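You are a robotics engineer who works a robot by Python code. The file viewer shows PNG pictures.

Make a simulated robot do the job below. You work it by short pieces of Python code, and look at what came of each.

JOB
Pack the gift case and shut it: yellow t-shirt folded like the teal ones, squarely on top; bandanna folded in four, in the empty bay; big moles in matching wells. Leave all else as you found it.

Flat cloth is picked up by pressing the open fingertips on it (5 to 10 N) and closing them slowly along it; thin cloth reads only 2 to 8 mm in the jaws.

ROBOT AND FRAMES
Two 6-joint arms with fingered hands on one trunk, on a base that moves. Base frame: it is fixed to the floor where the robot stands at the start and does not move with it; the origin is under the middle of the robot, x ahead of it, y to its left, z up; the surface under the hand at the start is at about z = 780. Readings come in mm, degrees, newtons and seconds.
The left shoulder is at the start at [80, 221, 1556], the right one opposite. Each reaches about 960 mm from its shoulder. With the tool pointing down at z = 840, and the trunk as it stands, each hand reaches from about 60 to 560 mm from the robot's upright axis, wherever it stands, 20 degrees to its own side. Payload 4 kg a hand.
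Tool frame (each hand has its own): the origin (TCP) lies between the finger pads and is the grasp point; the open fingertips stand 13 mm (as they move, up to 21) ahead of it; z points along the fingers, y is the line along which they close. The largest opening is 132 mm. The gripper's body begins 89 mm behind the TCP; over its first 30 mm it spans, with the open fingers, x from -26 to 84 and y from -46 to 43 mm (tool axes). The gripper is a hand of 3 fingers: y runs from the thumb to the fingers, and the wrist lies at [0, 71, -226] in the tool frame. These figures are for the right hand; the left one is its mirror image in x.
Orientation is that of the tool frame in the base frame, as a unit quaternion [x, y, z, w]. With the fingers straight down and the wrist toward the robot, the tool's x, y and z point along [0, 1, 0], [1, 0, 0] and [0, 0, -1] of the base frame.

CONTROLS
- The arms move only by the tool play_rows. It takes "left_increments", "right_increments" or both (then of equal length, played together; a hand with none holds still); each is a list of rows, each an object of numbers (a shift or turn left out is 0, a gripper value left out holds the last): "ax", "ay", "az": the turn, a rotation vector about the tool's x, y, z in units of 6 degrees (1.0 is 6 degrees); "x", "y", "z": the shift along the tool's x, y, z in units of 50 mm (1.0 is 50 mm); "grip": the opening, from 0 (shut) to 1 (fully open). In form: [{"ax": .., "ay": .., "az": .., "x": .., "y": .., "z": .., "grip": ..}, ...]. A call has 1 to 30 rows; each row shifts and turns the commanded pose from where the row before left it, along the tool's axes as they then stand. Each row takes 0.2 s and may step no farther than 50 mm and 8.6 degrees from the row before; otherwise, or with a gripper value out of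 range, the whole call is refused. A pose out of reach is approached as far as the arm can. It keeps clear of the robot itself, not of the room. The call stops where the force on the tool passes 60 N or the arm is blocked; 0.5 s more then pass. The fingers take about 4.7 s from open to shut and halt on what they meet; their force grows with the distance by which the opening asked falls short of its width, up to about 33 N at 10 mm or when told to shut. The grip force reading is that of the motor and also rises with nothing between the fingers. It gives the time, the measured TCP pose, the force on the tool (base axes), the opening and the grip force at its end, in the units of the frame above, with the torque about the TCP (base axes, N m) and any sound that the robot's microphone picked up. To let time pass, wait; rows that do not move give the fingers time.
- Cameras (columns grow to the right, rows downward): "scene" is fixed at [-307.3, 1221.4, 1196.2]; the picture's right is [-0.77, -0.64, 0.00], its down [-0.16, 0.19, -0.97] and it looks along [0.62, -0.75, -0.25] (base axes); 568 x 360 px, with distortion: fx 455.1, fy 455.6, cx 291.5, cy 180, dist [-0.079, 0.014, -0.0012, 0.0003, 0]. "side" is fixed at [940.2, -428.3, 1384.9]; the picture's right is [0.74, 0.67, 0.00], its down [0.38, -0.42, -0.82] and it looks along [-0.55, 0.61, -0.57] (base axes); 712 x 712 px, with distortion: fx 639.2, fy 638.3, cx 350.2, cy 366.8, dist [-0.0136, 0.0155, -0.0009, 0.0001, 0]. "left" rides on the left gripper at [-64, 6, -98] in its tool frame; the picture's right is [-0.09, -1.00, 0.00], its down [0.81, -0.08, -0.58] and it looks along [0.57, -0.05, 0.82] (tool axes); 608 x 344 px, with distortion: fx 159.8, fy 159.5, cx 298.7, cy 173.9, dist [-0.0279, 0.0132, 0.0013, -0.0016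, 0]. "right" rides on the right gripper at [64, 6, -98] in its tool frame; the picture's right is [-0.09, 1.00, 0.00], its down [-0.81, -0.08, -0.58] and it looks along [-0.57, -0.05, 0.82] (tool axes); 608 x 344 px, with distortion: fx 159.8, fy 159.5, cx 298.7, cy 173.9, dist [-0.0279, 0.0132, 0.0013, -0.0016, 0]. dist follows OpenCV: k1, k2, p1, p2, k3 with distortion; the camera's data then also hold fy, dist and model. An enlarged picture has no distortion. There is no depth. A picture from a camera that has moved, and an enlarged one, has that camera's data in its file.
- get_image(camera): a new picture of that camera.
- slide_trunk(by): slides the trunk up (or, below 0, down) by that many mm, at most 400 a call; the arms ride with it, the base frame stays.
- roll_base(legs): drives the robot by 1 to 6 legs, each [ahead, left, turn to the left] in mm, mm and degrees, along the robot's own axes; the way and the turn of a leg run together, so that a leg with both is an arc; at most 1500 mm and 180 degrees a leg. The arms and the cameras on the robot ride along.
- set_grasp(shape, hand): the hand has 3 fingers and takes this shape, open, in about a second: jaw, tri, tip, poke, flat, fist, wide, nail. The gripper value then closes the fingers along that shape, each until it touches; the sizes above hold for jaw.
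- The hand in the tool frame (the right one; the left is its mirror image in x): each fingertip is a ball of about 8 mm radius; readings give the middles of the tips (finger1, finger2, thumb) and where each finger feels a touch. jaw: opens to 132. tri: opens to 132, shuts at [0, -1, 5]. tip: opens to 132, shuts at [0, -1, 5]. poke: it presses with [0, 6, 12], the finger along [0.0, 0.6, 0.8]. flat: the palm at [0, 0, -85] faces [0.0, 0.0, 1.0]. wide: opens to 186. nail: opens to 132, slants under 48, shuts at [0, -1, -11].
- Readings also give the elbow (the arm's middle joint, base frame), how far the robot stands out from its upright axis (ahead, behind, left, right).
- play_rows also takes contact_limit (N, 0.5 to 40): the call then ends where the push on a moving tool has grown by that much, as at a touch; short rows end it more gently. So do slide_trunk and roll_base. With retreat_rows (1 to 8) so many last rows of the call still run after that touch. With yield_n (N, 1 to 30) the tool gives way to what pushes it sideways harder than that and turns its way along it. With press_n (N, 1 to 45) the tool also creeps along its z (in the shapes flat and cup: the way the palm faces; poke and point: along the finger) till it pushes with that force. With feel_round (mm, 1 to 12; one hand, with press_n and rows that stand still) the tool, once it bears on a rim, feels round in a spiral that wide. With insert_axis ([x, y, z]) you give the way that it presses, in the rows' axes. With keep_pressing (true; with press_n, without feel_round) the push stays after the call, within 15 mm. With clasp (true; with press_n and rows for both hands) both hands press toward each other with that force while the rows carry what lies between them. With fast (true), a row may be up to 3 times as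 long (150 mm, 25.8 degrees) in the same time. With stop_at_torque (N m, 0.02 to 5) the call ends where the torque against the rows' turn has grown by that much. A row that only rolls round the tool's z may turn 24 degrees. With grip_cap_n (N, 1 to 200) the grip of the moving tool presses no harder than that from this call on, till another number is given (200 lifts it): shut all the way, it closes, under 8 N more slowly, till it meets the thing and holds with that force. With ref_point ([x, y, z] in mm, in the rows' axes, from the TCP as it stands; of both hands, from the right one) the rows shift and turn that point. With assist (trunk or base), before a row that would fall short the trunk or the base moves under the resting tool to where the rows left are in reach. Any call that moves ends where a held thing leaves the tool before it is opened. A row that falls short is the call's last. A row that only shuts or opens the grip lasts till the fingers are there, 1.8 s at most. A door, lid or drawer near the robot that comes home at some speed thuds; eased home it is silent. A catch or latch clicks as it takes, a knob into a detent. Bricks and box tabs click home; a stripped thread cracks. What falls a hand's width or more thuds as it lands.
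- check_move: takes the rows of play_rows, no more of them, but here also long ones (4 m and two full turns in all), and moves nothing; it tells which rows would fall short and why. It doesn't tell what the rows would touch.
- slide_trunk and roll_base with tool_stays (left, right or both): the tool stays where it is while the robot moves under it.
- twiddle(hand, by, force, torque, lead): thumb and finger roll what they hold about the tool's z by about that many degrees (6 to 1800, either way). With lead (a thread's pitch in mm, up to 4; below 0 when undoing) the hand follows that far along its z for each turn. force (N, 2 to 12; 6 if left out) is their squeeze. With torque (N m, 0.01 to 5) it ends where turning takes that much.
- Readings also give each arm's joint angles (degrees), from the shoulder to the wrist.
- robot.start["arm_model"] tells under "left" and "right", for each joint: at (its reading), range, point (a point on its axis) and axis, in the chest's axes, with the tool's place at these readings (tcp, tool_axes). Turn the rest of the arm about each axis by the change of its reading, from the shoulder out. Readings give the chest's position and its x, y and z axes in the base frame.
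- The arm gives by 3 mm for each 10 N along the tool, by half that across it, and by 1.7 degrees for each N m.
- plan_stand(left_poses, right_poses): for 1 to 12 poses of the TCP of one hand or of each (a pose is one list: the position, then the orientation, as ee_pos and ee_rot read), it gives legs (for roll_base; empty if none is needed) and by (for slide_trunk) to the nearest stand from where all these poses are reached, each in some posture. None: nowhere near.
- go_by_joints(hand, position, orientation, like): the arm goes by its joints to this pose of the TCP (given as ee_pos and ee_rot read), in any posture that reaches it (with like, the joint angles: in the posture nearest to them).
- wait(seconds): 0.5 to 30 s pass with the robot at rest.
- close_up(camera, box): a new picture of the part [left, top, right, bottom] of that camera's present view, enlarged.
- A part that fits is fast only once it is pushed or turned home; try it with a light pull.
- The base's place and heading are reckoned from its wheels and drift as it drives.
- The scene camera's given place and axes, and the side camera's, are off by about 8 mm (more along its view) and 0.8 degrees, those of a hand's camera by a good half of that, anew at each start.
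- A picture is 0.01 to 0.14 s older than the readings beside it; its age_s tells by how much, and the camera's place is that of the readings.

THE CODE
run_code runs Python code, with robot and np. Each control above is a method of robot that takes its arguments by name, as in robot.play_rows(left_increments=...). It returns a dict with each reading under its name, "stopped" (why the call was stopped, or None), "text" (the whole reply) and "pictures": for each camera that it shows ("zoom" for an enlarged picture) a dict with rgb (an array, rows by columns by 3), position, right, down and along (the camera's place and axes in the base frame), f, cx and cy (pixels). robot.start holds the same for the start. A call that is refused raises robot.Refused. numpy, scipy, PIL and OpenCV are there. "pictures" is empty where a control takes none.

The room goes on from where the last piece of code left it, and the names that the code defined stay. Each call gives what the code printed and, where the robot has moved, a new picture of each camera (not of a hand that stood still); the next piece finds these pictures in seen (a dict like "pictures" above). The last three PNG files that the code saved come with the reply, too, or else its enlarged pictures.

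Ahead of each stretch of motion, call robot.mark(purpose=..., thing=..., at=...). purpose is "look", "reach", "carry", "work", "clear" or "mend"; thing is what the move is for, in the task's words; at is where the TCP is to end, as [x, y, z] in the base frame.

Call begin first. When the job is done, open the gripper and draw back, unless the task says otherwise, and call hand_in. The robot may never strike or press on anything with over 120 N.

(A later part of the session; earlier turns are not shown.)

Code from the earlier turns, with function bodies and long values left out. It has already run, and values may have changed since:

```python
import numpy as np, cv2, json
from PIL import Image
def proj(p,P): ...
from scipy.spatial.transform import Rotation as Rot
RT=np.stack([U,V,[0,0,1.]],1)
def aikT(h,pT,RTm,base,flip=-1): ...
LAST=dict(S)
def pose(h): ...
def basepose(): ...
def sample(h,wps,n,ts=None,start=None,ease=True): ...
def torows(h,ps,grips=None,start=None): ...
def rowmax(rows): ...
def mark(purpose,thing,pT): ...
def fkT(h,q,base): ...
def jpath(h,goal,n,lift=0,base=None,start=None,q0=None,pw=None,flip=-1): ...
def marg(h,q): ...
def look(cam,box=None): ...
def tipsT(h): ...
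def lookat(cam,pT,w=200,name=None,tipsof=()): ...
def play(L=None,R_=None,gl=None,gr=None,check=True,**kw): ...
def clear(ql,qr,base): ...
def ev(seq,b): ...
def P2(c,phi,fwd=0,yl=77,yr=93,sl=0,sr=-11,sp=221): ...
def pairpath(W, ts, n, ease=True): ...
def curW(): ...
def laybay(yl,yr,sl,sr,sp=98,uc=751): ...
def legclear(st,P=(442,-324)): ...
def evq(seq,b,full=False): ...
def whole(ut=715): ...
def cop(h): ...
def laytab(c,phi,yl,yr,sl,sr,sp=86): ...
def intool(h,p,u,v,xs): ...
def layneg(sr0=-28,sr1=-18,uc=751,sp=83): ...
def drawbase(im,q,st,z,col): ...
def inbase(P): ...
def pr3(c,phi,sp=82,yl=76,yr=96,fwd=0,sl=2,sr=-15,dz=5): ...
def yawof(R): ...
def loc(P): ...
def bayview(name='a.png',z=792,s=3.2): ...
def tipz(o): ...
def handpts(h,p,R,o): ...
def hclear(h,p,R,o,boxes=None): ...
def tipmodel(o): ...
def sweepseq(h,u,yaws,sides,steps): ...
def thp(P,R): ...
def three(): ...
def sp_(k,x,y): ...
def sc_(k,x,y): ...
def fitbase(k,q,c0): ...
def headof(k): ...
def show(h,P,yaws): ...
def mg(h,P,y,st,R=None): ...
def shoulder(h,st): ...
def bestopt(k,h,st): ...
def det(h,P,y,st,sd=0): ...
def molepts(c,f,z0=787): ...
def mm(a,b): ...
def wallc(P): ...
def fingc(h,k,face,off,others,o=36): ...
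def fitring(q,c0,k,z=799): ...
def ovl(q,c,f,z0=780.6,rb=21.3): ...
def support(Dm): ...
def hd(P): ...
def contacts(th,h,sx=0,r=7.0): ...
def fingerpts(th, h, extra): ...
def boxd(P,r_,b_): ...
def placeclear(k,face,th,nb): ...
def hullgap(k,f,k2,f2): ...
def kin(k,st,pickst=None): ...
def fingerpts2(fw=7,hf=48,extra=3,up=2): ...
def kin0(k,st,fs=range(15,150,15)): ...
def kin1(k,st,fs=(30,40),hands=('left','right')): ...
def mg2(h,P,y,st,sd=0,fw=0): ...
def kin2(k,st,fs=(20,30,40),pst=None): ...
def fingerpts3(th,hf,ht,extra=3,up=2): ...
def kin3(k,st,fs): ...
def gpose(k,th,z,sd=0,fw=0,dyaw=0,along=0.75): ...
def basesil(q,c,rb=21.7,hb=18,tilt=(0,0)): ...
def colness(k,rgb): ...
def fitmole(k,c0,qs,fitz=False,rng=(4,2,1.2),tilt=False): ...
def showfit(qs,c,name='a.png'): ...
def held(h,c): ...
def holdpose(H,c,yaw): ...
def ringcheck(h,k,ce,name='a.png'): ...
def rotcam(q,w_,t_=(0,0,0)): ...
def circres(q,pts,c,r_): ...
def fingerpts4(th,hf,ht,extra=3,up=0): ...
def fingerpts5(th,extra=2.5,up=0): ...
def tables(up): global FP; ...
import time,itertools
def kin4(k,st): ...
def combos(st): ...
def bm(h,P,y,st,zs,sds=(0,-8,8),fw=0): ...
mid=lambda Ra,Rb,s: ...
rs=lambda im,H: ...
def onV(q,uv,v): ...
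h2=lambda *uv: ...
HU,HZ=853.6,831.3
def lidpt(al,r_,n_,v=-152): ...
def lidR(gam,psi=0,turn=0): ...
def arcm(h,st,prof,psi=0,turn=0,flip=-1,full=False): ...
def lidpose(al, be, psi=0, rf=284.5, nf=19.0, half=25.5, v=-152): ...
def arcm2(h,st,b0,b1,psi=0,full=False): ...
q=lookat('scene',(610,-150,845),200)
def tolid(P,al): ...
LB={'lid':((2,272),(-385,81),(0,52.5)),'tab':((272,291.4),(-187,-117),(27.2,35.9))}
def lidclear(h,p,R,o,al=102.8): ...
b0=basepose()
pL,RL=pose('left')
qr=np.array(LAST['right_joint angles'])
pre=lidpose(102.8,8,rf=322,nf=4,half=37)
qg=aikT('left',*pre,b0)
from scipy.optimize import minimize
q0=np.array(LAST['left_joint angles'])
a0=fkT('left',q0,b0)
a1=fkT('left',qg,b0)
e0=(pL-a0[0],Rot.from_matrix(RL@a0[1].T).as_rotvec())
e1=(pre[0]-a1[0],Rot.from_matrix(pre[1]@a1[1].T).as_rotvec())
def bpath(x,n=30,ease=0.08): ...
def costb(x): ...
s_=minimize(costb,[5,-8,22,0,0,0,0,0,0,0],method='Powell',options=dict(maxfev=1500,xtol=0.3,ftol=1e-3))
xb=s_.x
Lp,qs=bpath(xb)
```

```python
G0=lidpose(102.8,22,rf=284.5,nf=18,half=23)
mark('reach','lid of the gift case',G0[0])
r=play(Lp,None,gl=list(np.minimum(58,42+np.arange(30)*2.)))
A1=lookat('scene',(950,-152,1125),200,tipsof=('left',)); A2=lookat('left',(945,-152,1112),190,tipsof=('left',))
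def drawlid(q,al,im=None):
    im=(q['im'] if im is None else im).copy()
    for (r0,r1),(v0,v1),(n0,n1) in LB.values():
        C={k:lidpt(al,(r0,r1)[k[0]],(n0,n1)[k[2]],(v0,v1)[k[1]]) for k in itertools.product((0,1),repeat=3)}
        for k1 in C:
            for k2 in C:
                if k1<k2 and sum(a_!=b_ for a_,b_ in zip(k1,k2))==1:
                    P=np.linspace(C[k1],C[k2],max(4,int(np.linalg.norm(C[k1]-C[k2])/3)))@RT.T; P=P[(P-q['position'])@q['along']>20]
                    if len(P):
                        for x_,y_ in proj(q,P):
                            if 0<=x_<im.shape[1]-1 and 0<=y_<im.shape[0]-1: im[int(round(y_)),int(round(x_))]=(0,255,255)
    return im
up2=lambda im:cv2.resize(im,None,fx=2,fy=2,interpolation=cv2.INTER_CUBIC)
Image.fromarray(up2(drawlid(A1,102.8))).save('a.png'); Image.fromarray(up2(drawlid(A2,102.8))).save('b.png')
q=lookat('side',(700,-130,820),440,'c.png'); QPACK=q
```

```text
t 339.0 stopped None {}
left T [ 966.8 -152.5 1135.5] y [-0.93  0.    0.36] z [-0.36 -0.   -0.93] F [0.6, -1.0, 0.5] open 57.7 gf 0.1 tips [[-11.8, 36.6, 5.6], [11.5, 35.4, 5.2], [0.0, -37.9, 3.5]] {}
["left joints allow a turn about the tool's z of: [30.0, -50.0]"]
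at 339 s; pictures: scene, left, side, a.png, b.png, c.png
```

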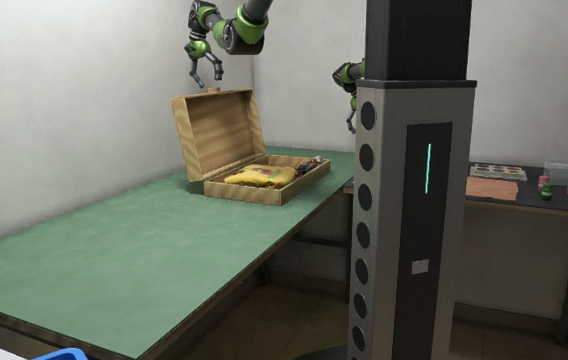

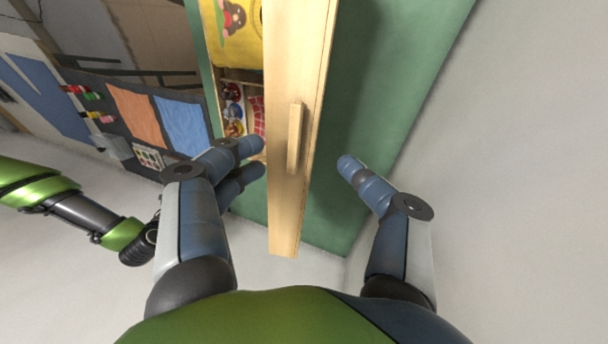

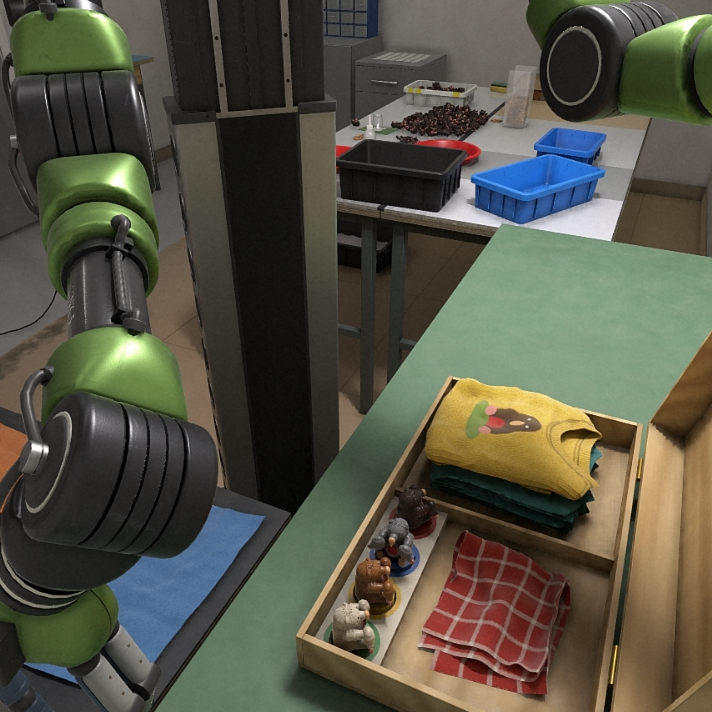

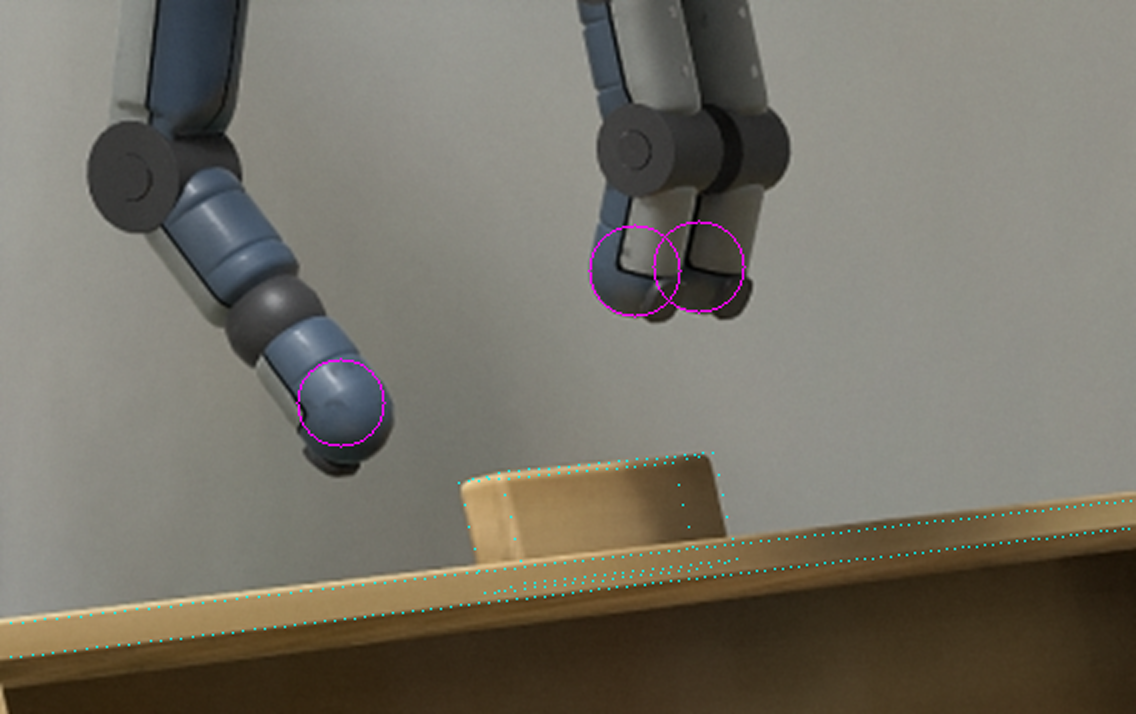

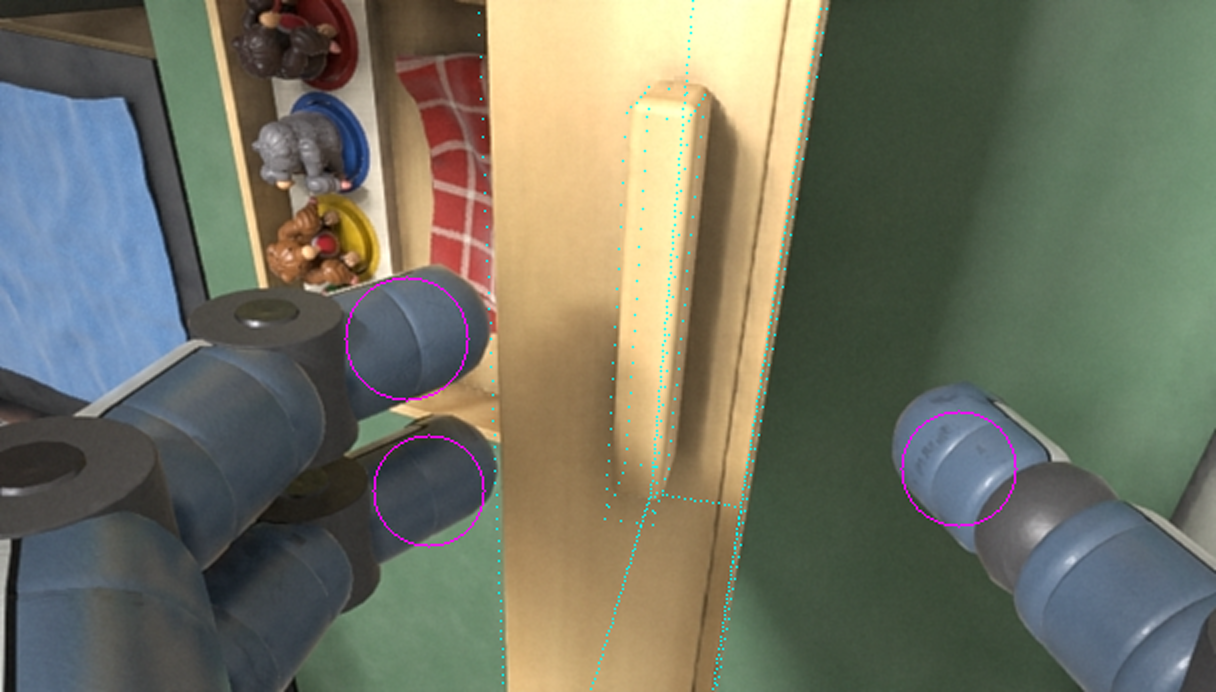

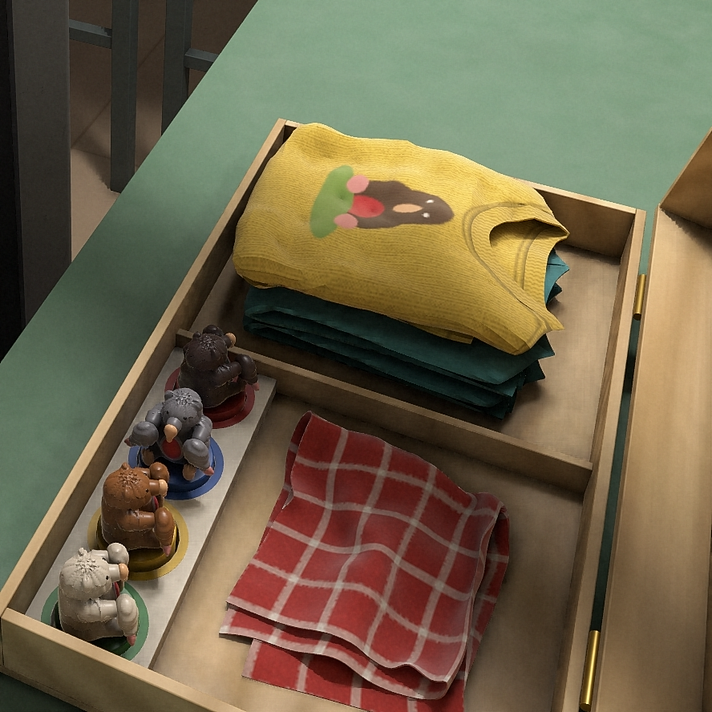

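```python
AL0=102.8
Dof=lambda be:(46.5-1.5*np.sin(np.radians(be)))/np.cos(np.radians(be))
G0=lidpose(AL0,22,rf=284.5,nf=17.5,half=Dof(22)/2-0.7)
W=[lidpose(AL0,14,rf=303,nf=7,half=34),lidpose(AL0,21,rf=287,nf=11,half=30),G0]
Lp=sample('left',W,10,ts=[0.38,0.75,1]); gl=[56,54,52,50,48,45,42,39,35.5,32.5]
print([lidclear('left',*x,g_) for x,g_ in zip(Lp,gl)],[round(marg('left',aikT('left',*x,b0))) for x in Lp])
mark('reach','lid of the gift case',G0[0])
r=play(Lp,None,gl=gl,contact_limit=4,grip_cap_n=8)
print(np.round(tolid(tipsT('left'),AL0),1))
A1=lookat('scene',(945,-152,1105),170,tipsof=('left',)); A2=lookat('left',(945,-152,1100),150)
Image.fromarray(up2(A1['im'])).save('a.png'); Image.fromarray(up2(A2['rgb'])).save('b.png')
```

```text
[24.7, 21.1, 17.3, 13.7, 10.1, 7.0, 5.0, 3.6, 2.2, 1.3] [18, 18, 19, 19, 19, 20, 20, 20, 20, 21]
t 341.9 stopped None {}
left T [ 957.1 -152.1 1095.6] y [-0.82  0.    0.57] z [-0.57  0.   -0.82] F [0.7, -1.0, 0.6] open 32.9 gf 0.1 tips [[-11.3, 25.2, 4.6], [12.0, 24.6, 4.4], [-0.2, -25.6, 3.7]] {}
["left joints allow a turn about the tool's z of: [30.0, -40.0]"]
[[ 285.8 -140.7   17.3]
 [ 285.8 -164.    17.8]
 [ 267.6 -151.9   64.7]]
at 342 s; pictures: scene, left, side, a.png, b.png
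```

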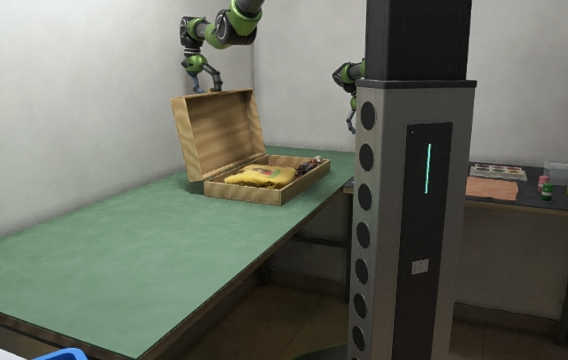

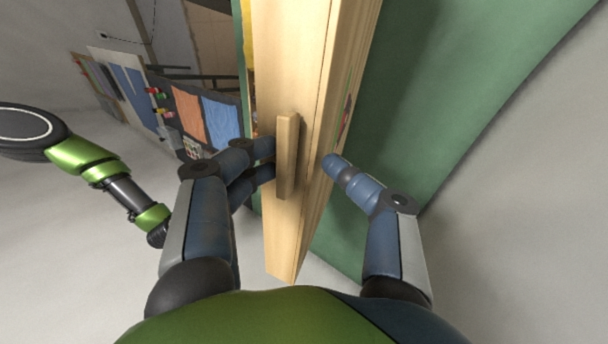

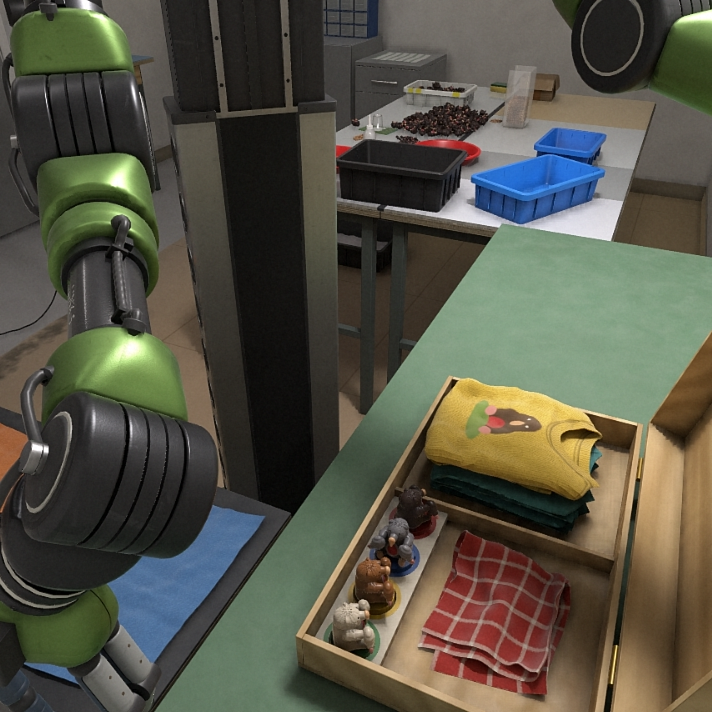

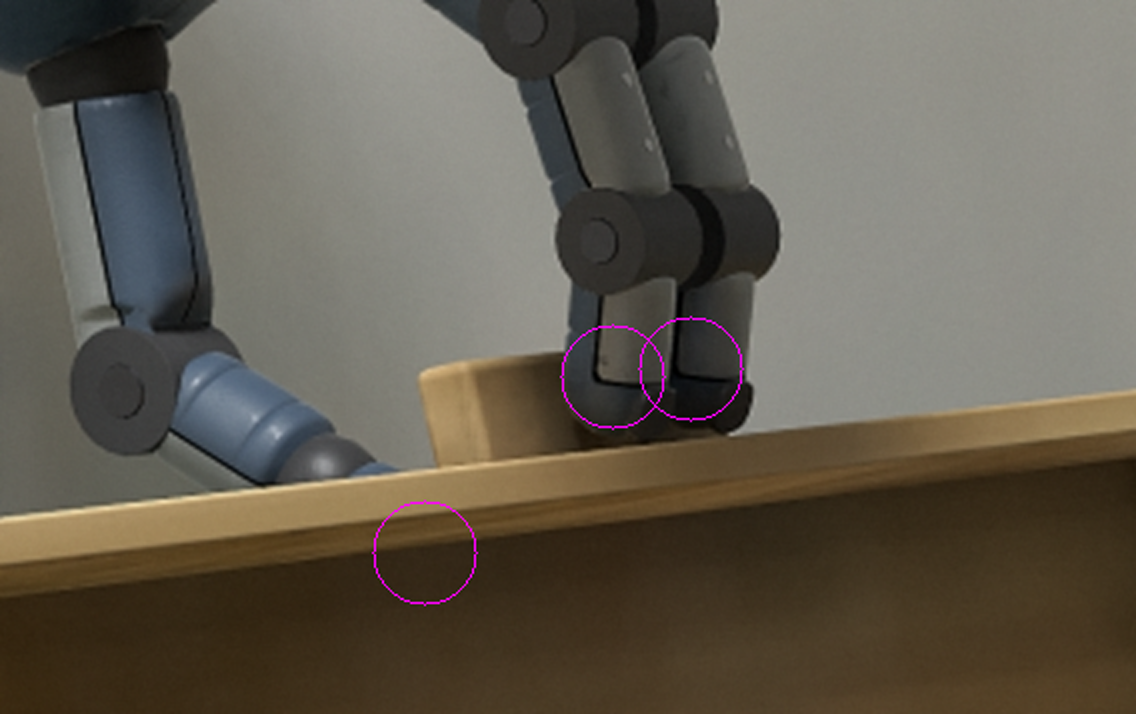

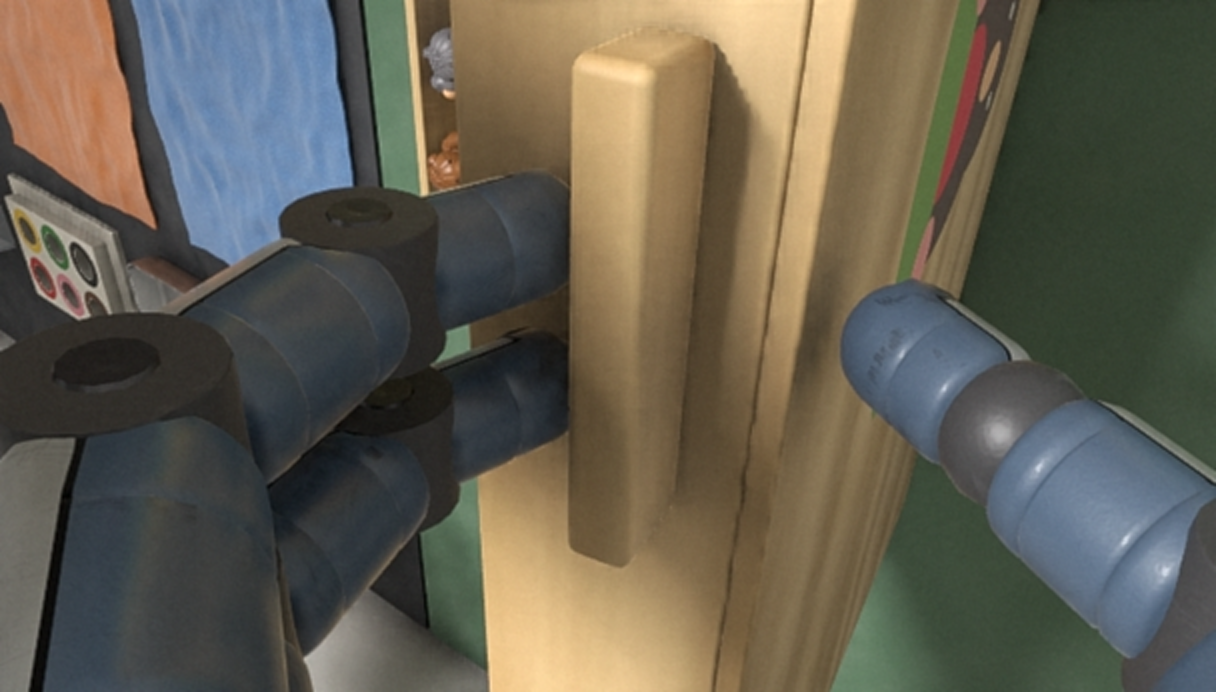

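```python
beof=lambda al:42+(22-42)*al/AL0
def arcpose(al,op,nf=17.8): return lidpose(al,beof(al),rf=284.0,nf=nf,half=(op+17.5)/2-0.5)
s=np.linspace(0,1,15)[1:]; s=0.55*s+0.45*(0.5-0.5*np.cos(np.pi*s)); als=AL0+(52-AL0)*s
gl=[33 if a_>72 else 36.5 for a_ in als]
Lp=[arcpose(a_,float(np.interp(a_,[62,72],[36.5,33]))) for a_ in als]
print(rowmax(torows('left',Lp)),evq([(x,pose('right')) for x in Lp],b0)[2],[round(marg('left',aikT('left',*x,b0))) for x in Lp])
mark('work','lid of the gift case',arcpose(0,44)[0])
r=play(Lp,None,gl=gl,grip_cap_n=20)
print(np.round(tolid(tipsT('left'),52),1))
A1=lookat('scene',lidpt(52,280,30),240,tipsof=('left',)); A2=lookat('left',lidpt(52,280,35),150); A3=lookat('side',lidpt(52,280,30),200,tipsof=('left',))
Image.fromarray(up2(drawlid(A1,52))).save('a.png'); Image.fromarray(up2(A2['rgb'])).save('b.png'); Image.fromarray(drawlid(A3,52)).save('c.png')
```

```text
(np.float64(22.3), np.float64(3.7)) 189 [18, 16, 14, 13, 12, 11, 11, 12, 13, 14, 15, 16, 17, 18]
t 345.6 stopped None {}
left T [ 717.3 -152.9 1074.9] y [-0.99 -0.01 -0.11] z [ 0.11  0.   -0.99] F [-0.3, 0.1, -0.2] open 38.5 gf 0.0 tips [[-12.3, 26.7, 5.4], [12.1, 25.6, 5.7], [0.5, -27.8, 4.2]] {'left_touch': [None, [12.0, 20.7, 0.8], None]}
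["left joints allow a turn about the tool's z of: [50.0, -30.0]"]
[[ 285.5 -140.7   17. ]
 [ 284.6 -165.1   17.8]
 [ 257.6 -153.2   63.9]]
at 346 s; pictures: scene, left, side, a.png, b.png, c.png
```

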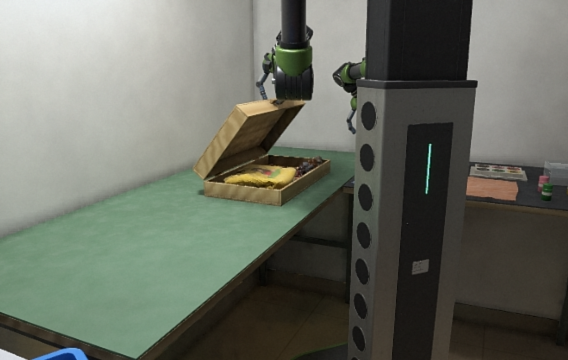

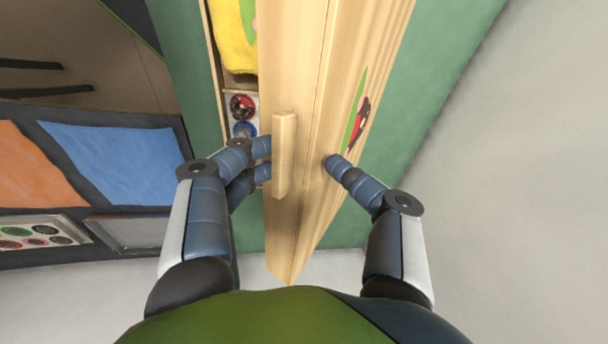

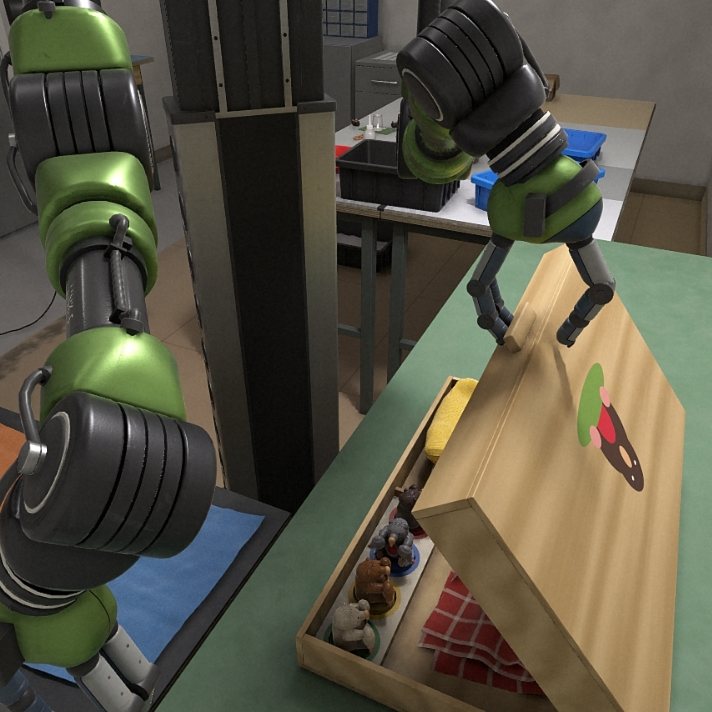

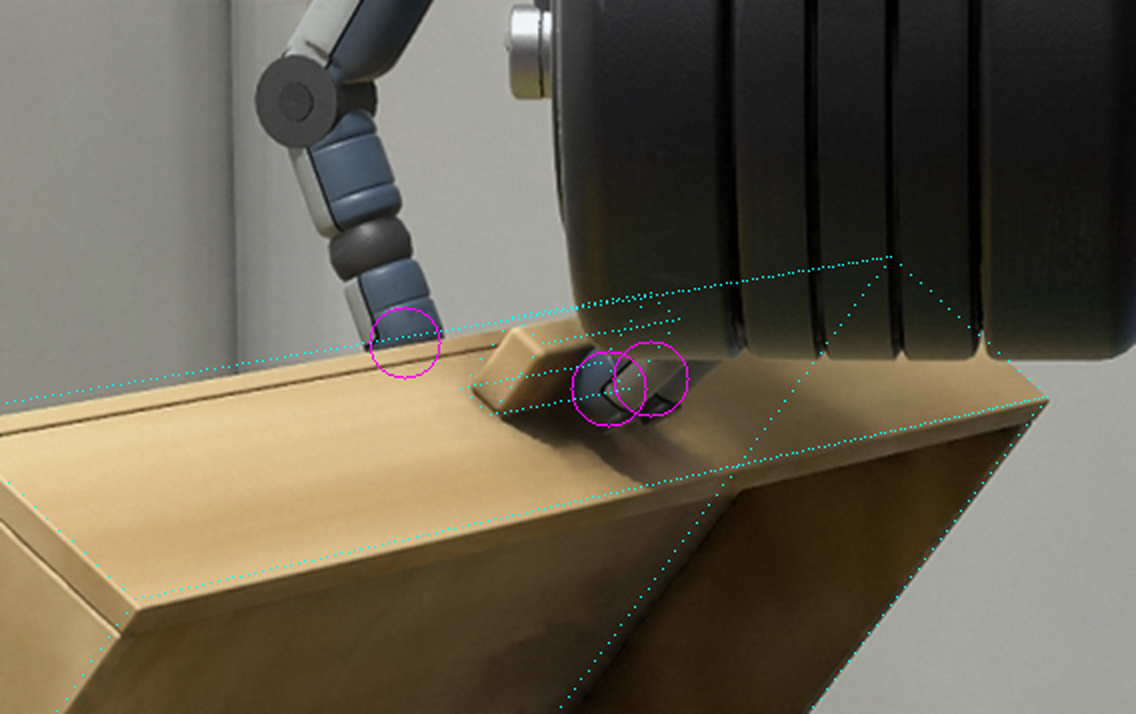

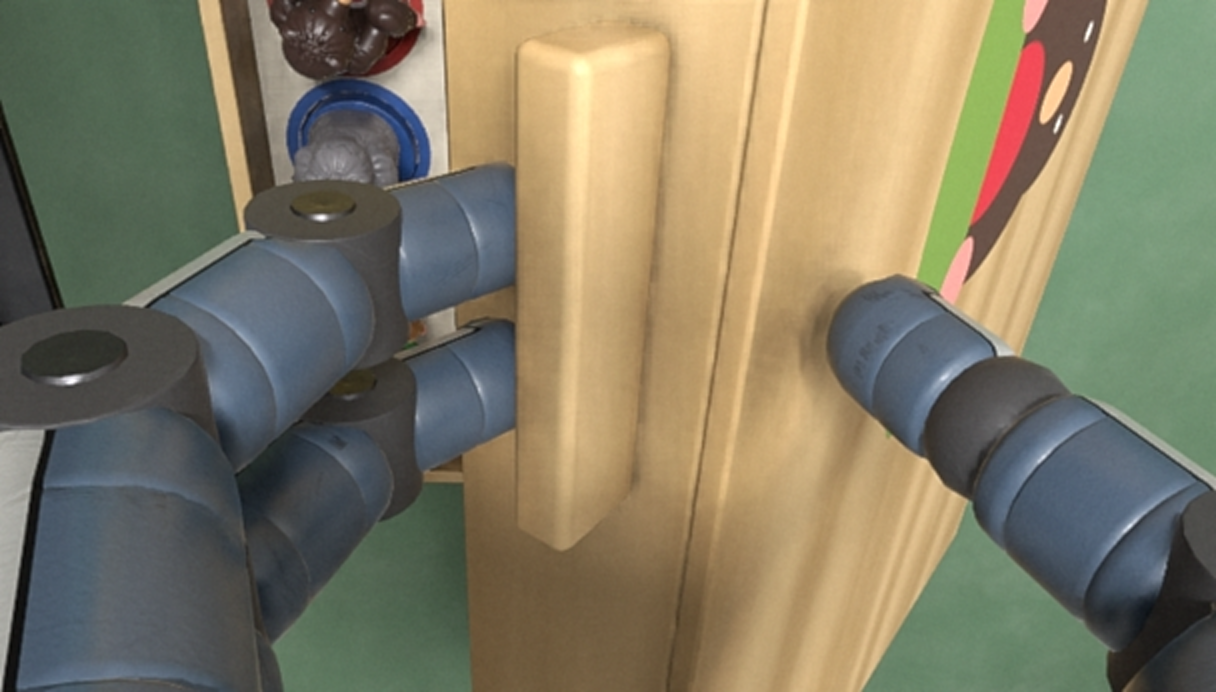

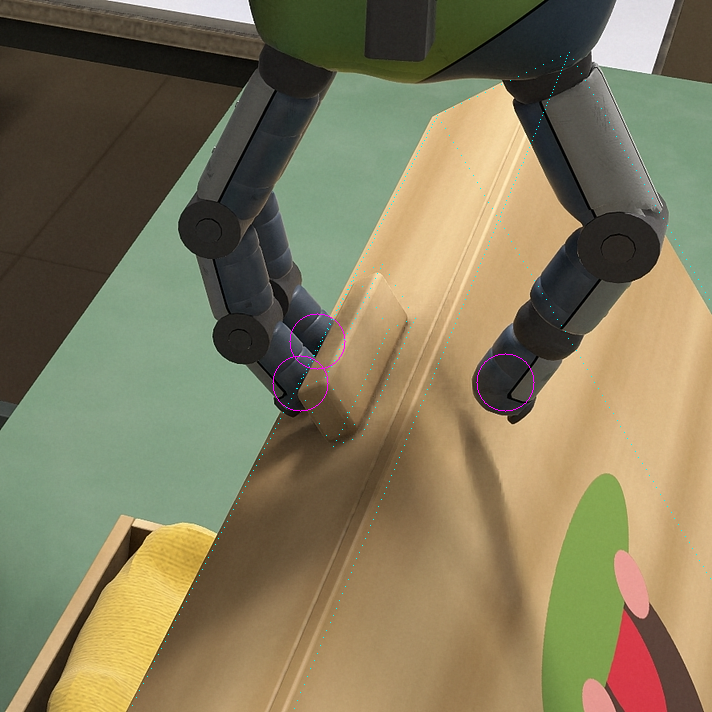

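```python
s=np.linspace(0,1,15)[1:]; s=0.45*s+0.55*(0.5-0.5*np.cos(np.pi*s)); als=52+(7-52)*s
gl=[36.5 if a_>24 else 41.5 for a_ in als]
Lp=[lidpose(a_,beof(a_),rf=283.6,nf=17.8,half=float(np.interp(a_,[14,24],[28.6,26.5]))) for a_ in als]
print(rowmax(torows('left',Lp)),evq([(x,pose('right')) for x in Lp],b0)[2],[round(marg('left',aikT('left',*x,b0))) for x in Lp])
mark('work','lid of the gift case',arcpose(0,42)[0])
r=play(Lp,None,gl=gl)
print(np.round(tolid(tipsT('left'),7),1))
A1=lookat('scene',(620,0,850),280); A2=lookat('left',(585,-100,850),260); A3=lookat('side',lidpt(7,260,20,-230),360)
Image.fromarray(up2(A1['rgb'])).save('a.png'); Image.fromarray(up2(A2['rgb'])).save('b.png'); Image.fromarray(A3['rgb']).save('c.png')
```

```text
(np.float64(20.3), np.float64(3.4)) 68 [18, 19, 19, 20, 20, 20, 19, 18, 17, 16, 15, 14, 13, 12]
t 348.9 stopped None {}
left T [ 592.  -151.1  906.3] y [-0.74  0.   -0.67] z [ 0.67 -0.   -0.74] F [-0.5, 0.3, -1.1] open 41.6 gf 0.1 tips [[-11.9, 28.9, 4.7], [11.3, 28.7, 5.1], [-0.2, -30.7, 3.8]] {'left_touch': [[-12.3, 25.7, -1.9], [11.2, 26.2, -1.5], None]}
["left joints allow a turn about the tool's z of: [90.0, -20.0]"]
[[ 284.  -139.2   17.6]
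 [ 283.7 -162.4   17.5]
 [ 245.9 -151.    63.4]]
at 349 s; pictures: scene, left, side, a.png, b.png, c.png
```

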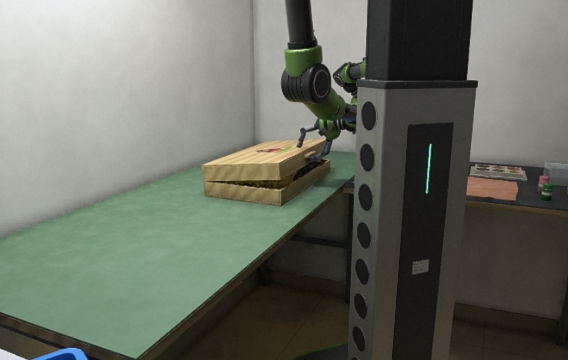

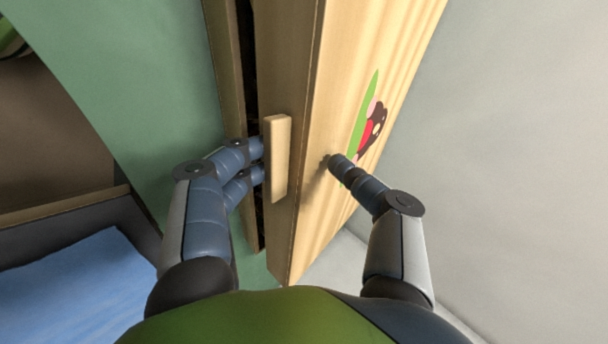

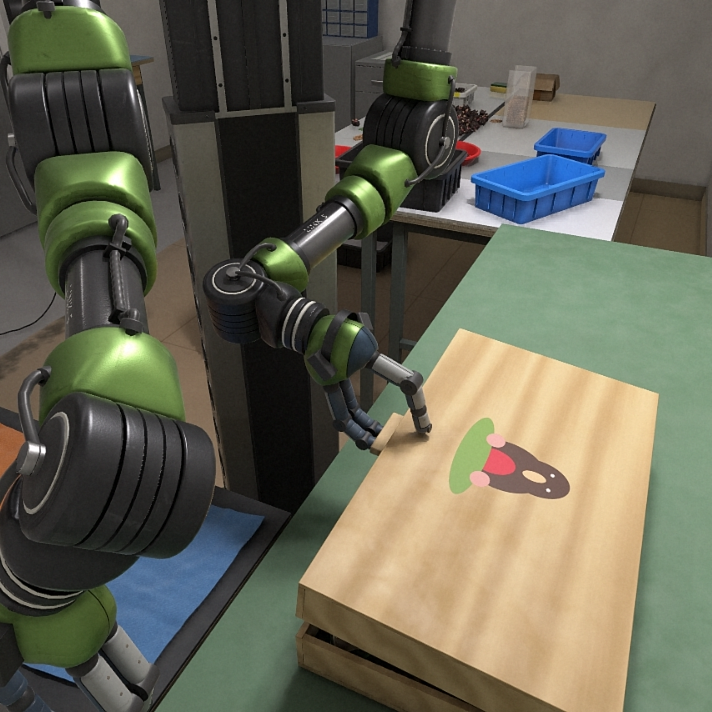

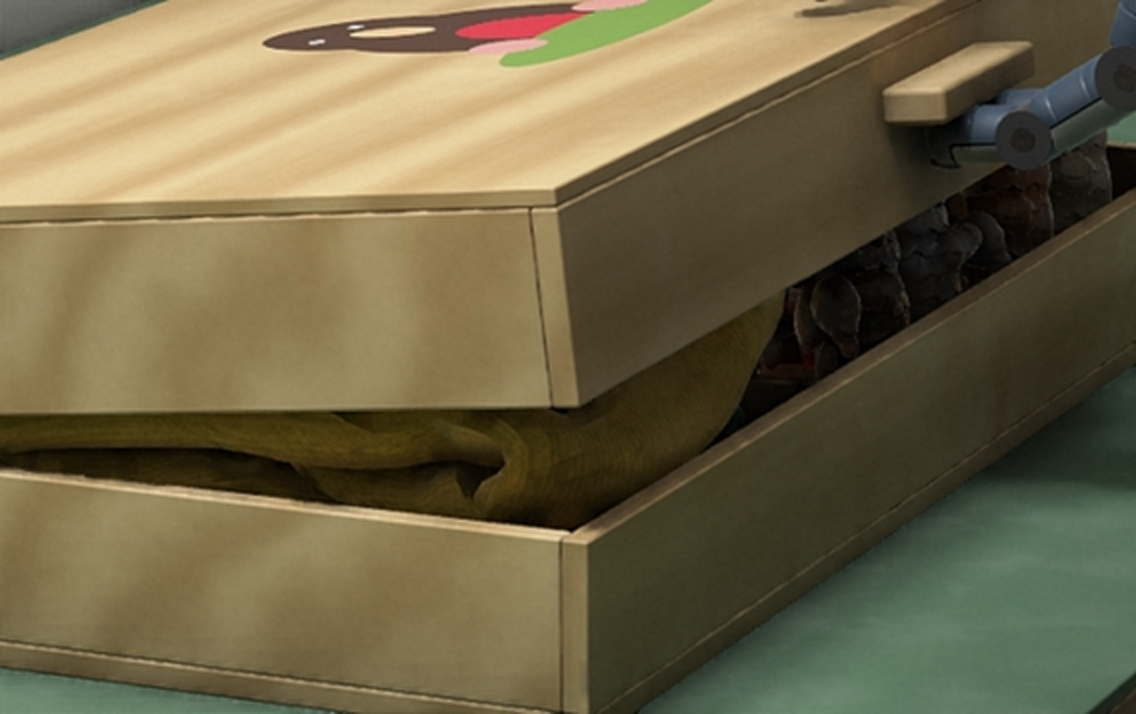

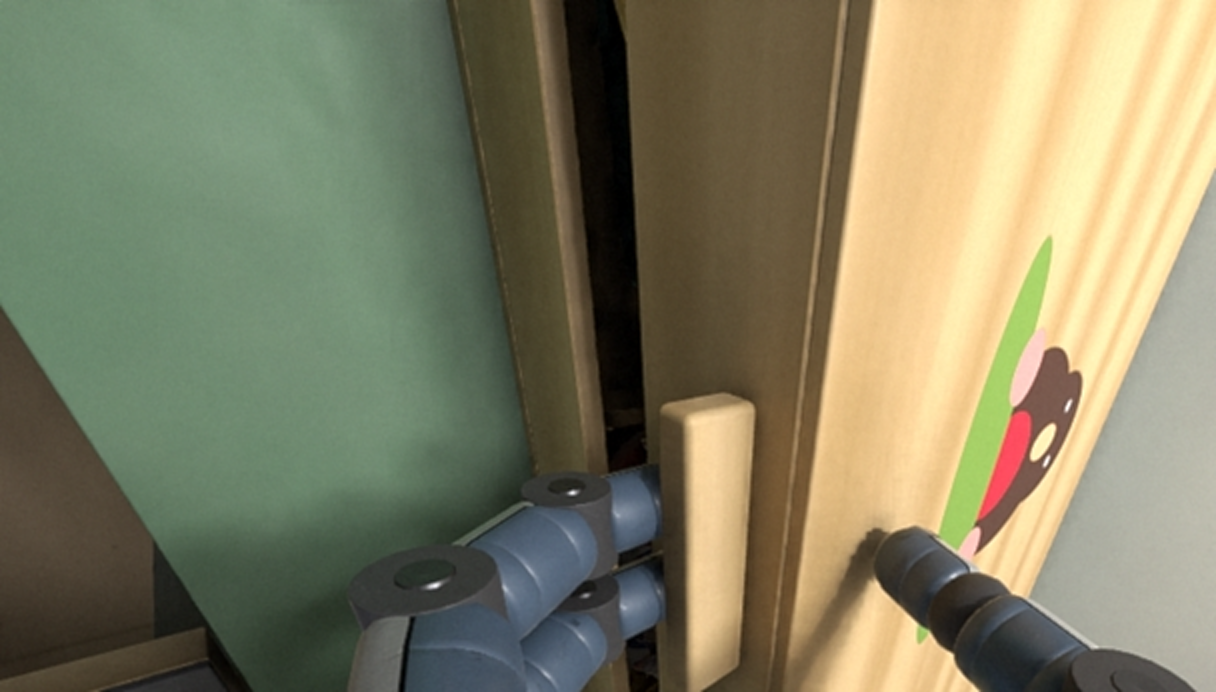

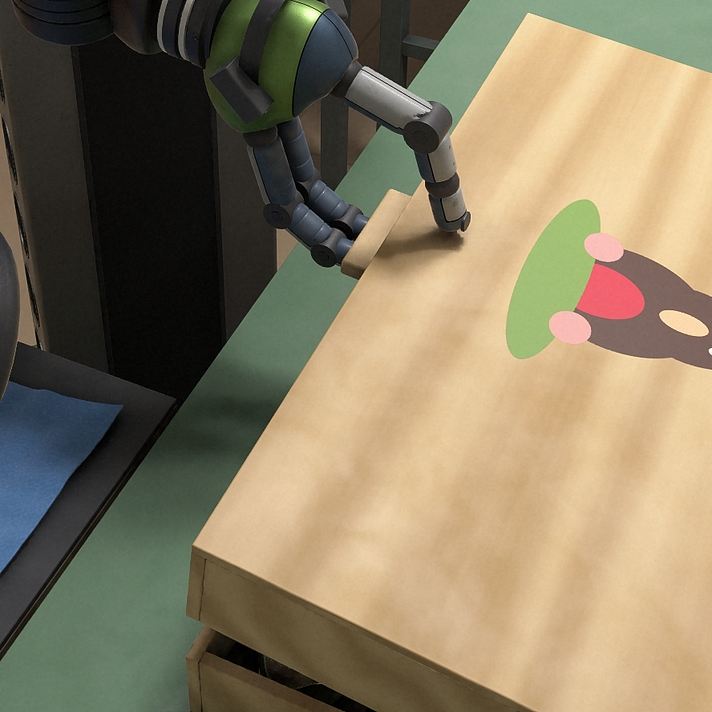

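```python
als=[6.3,5.3,4.3,3.3,2.4,1.7,1.1,0.6,0.2,-0.2,-0.6]
Lp=[lidpose(a_,beof(max(a_,0)),rf=283.8,nf=17.8,half=28.6) for a_ in als]
mark('work','lid of the gift case',Lp[-1][0])
r=play(Lp,None,contact_limit=6)
print(np.round(tolid(tipsT('left'),0),1)); print([l for l in r['text'].split('\n') if 'sound' in l or 'click' in l or 'thud' in l])
A1=lookat('scene',(620,40,840),200); A2=lookat('left',(581,-110,845),200); A3=lookat('side',(600,-385,835),160)
Image.fromarray(up2(A1['rgb'])).save('a.png'); Image.fromarray(up2(A2['rgb'])).save('b.png'); Image.fromarray(A3['rgb']).save('c.png')
```

```text
t 351.6 stopped None {}
left T [ 584.6 -152.2  871.3] y [-0.66  0.01 -0.75] z [ 0.75  0.   -0.66] F [-0.5, 1.3, 1.5] open 40.9 gf 0.1 tips [[-12.2, 28.5, 4.9], [12.1, 27.7, 5.5], [-0.2, -30.7, 3.8]] {'left_touch': [None, None, [-0.3, -24.9, 9.8]]}
["left joints allow a turn about the tool's z of: [100.0, -20.0]"]
[[ 284.2 -139.8   15.5]
 [ 283.3 -164.1   15.6]
 [ 245.8 -152.2   60.5]]
[]
at 352 s; pictures: scene, left, side, a.png, b.png, c.png
```

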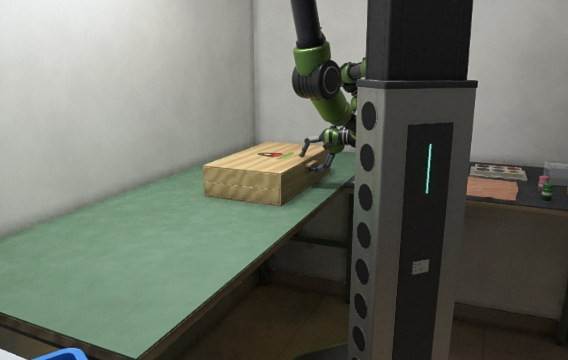

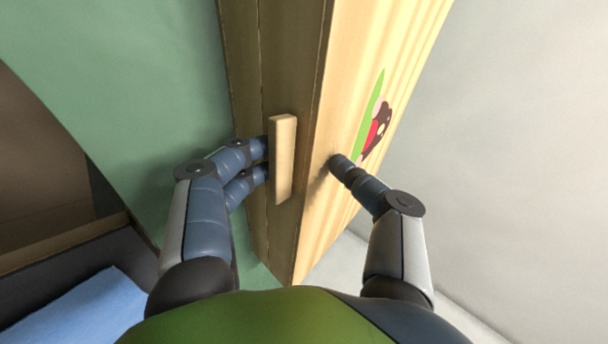

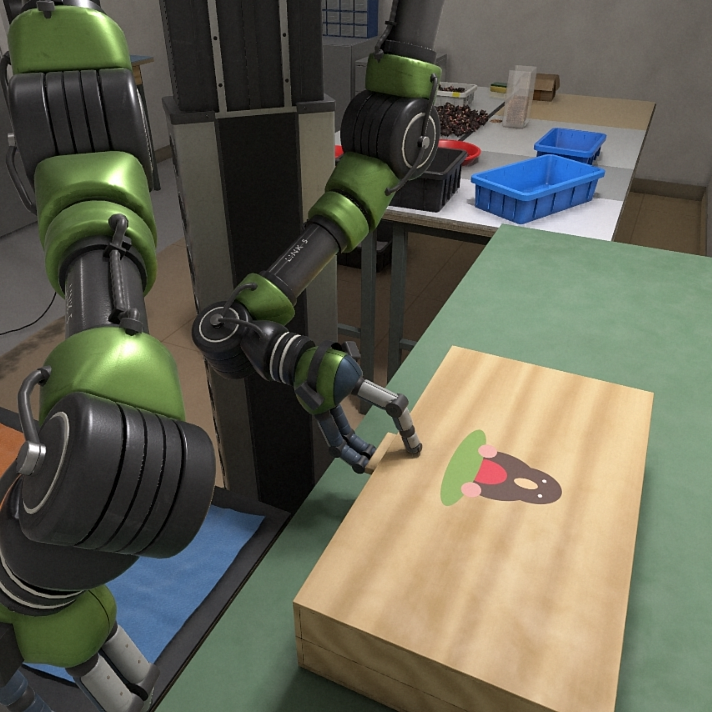

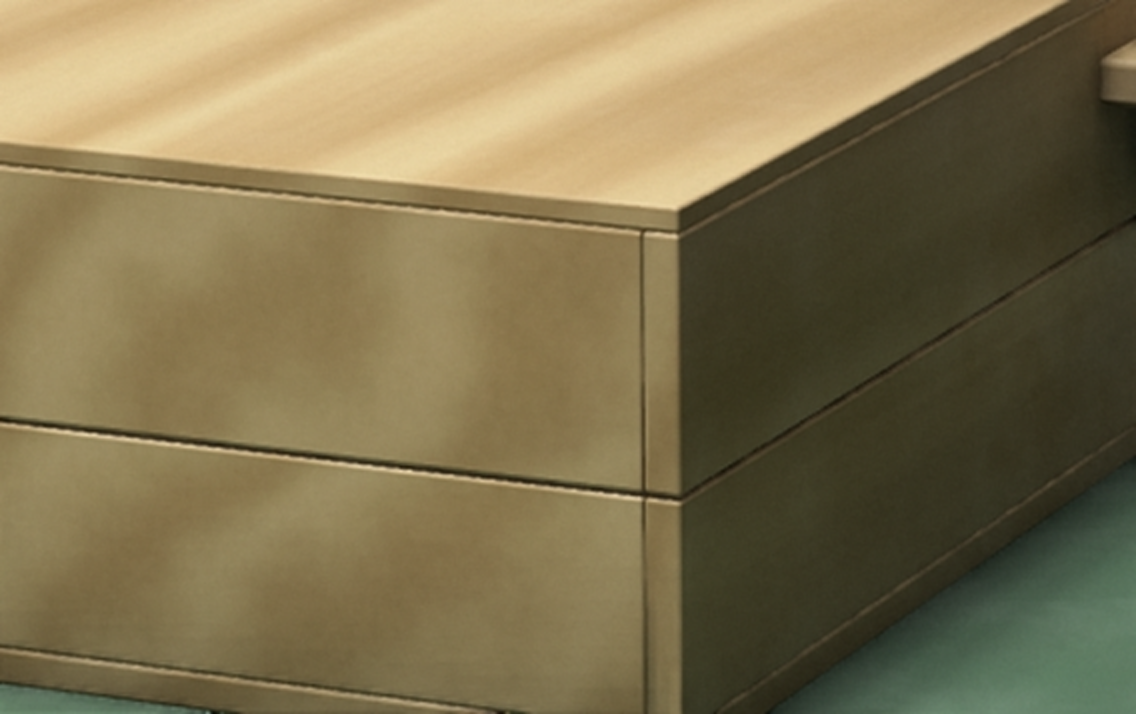

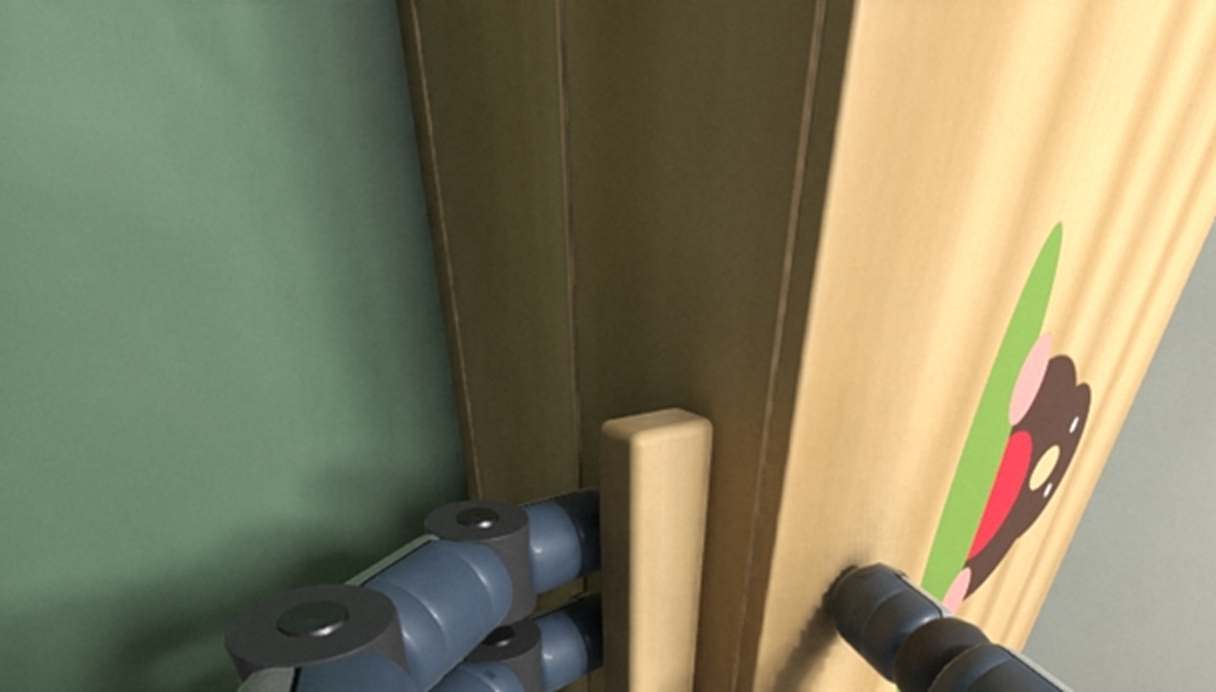

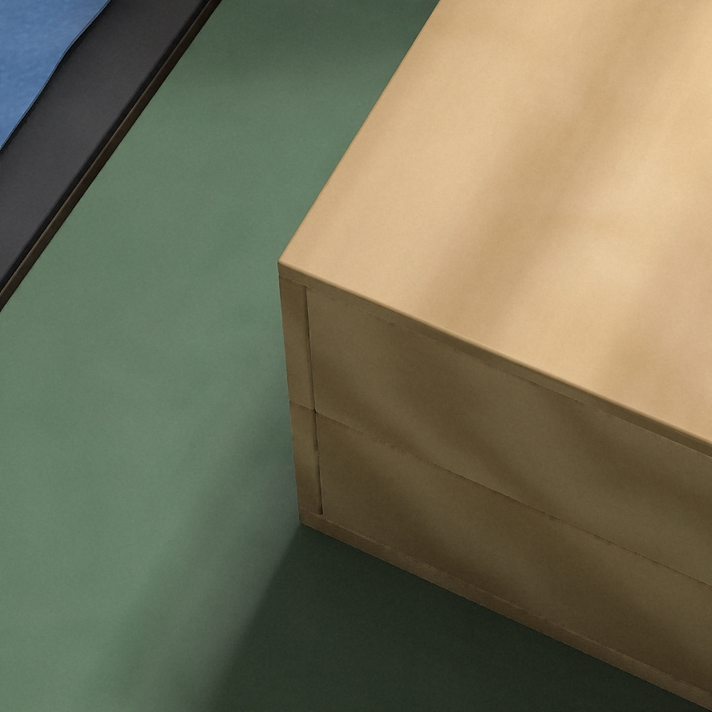

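```python
pL,RL=pose('left')
Lp=[(pL+np.array(d_,float),RL) for d_ in((-1,0,0),(-5,0,0),(-12,1,0.5),(-22,3,2),(-34,7,6),(-46,13,14),(-56,20,25),(-64,27,38),(-69,33,50),(-72,37,59),(-73,38,63))]
gl=[46,51,56,61,66,71,76,81,86,90,90]
print(evq([(x,pose('right')) for x in Lp],b0)[2],[round(marg('left',aikT('left',*x,b0))) for x in Lp],[lidclear('left',*x,g_-4,0) for x,g_ in zip(Lp,gl)])
mark('clear','lid of the gift case',Lp[-1][0])
r=play(Lp,None,gl=gl)
A1=lookat('scene',(716,-100,835),560); A2=look('left'); A3=lookat('side',(700,-200,850),520)
Image.fromarray(up2(A1['rgb'])).save('a.png'); Image.fromarray(np.hstack([robot.start['pictures']['side']['rgb'],robot.get_image(camera='side')['pictures']['side']['rgb']])).save('b.png')
Image.fromarray(up2(np.vstack([robot.start['pictures']['scene']['rgb'],robot.get_image(camera='scene')['pictures']['scene']['rgb']]))).save('c.png')
```

```text
144 [10, 9, 8, 7, 5, 3, 1, -1, -3, -3, -4] [-3.2, -1.4, 0.9, 4.3, 10.1, 21.6, 36.6, 52.8, 66.9, 72.7, 74.7]
left hand would fall short: row 8, 9, 10 (row 8: joint 5 at its end (1 is at the shoulder); short by 6.0 mm and 0.0 degrees; the last pose is in reach with the trunk moved by 50.0 mm; with assist the robot looks for a place from which the rows are in reach)
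left fingertips at the last pose, as now bent (base frame): [[519.0, 47.0, 910.0], [526.0, 24.0, 910.0], [559.0, 47.0, 954.0]]
Traceback (most recent call last):
  File "code221", line 6, in <module>
    r=play(Lp,None,gl=gl)
  File "code25", line 10, in play
    if not t.startswith('every'): print(t); raise RuntimeError('falls short')
                                            ^^^^^^^^^^^^^^^^^^^^^^^^^^^^^^^^^
RuntimeError: falls short
at 352 s; pictures: scene, side
```

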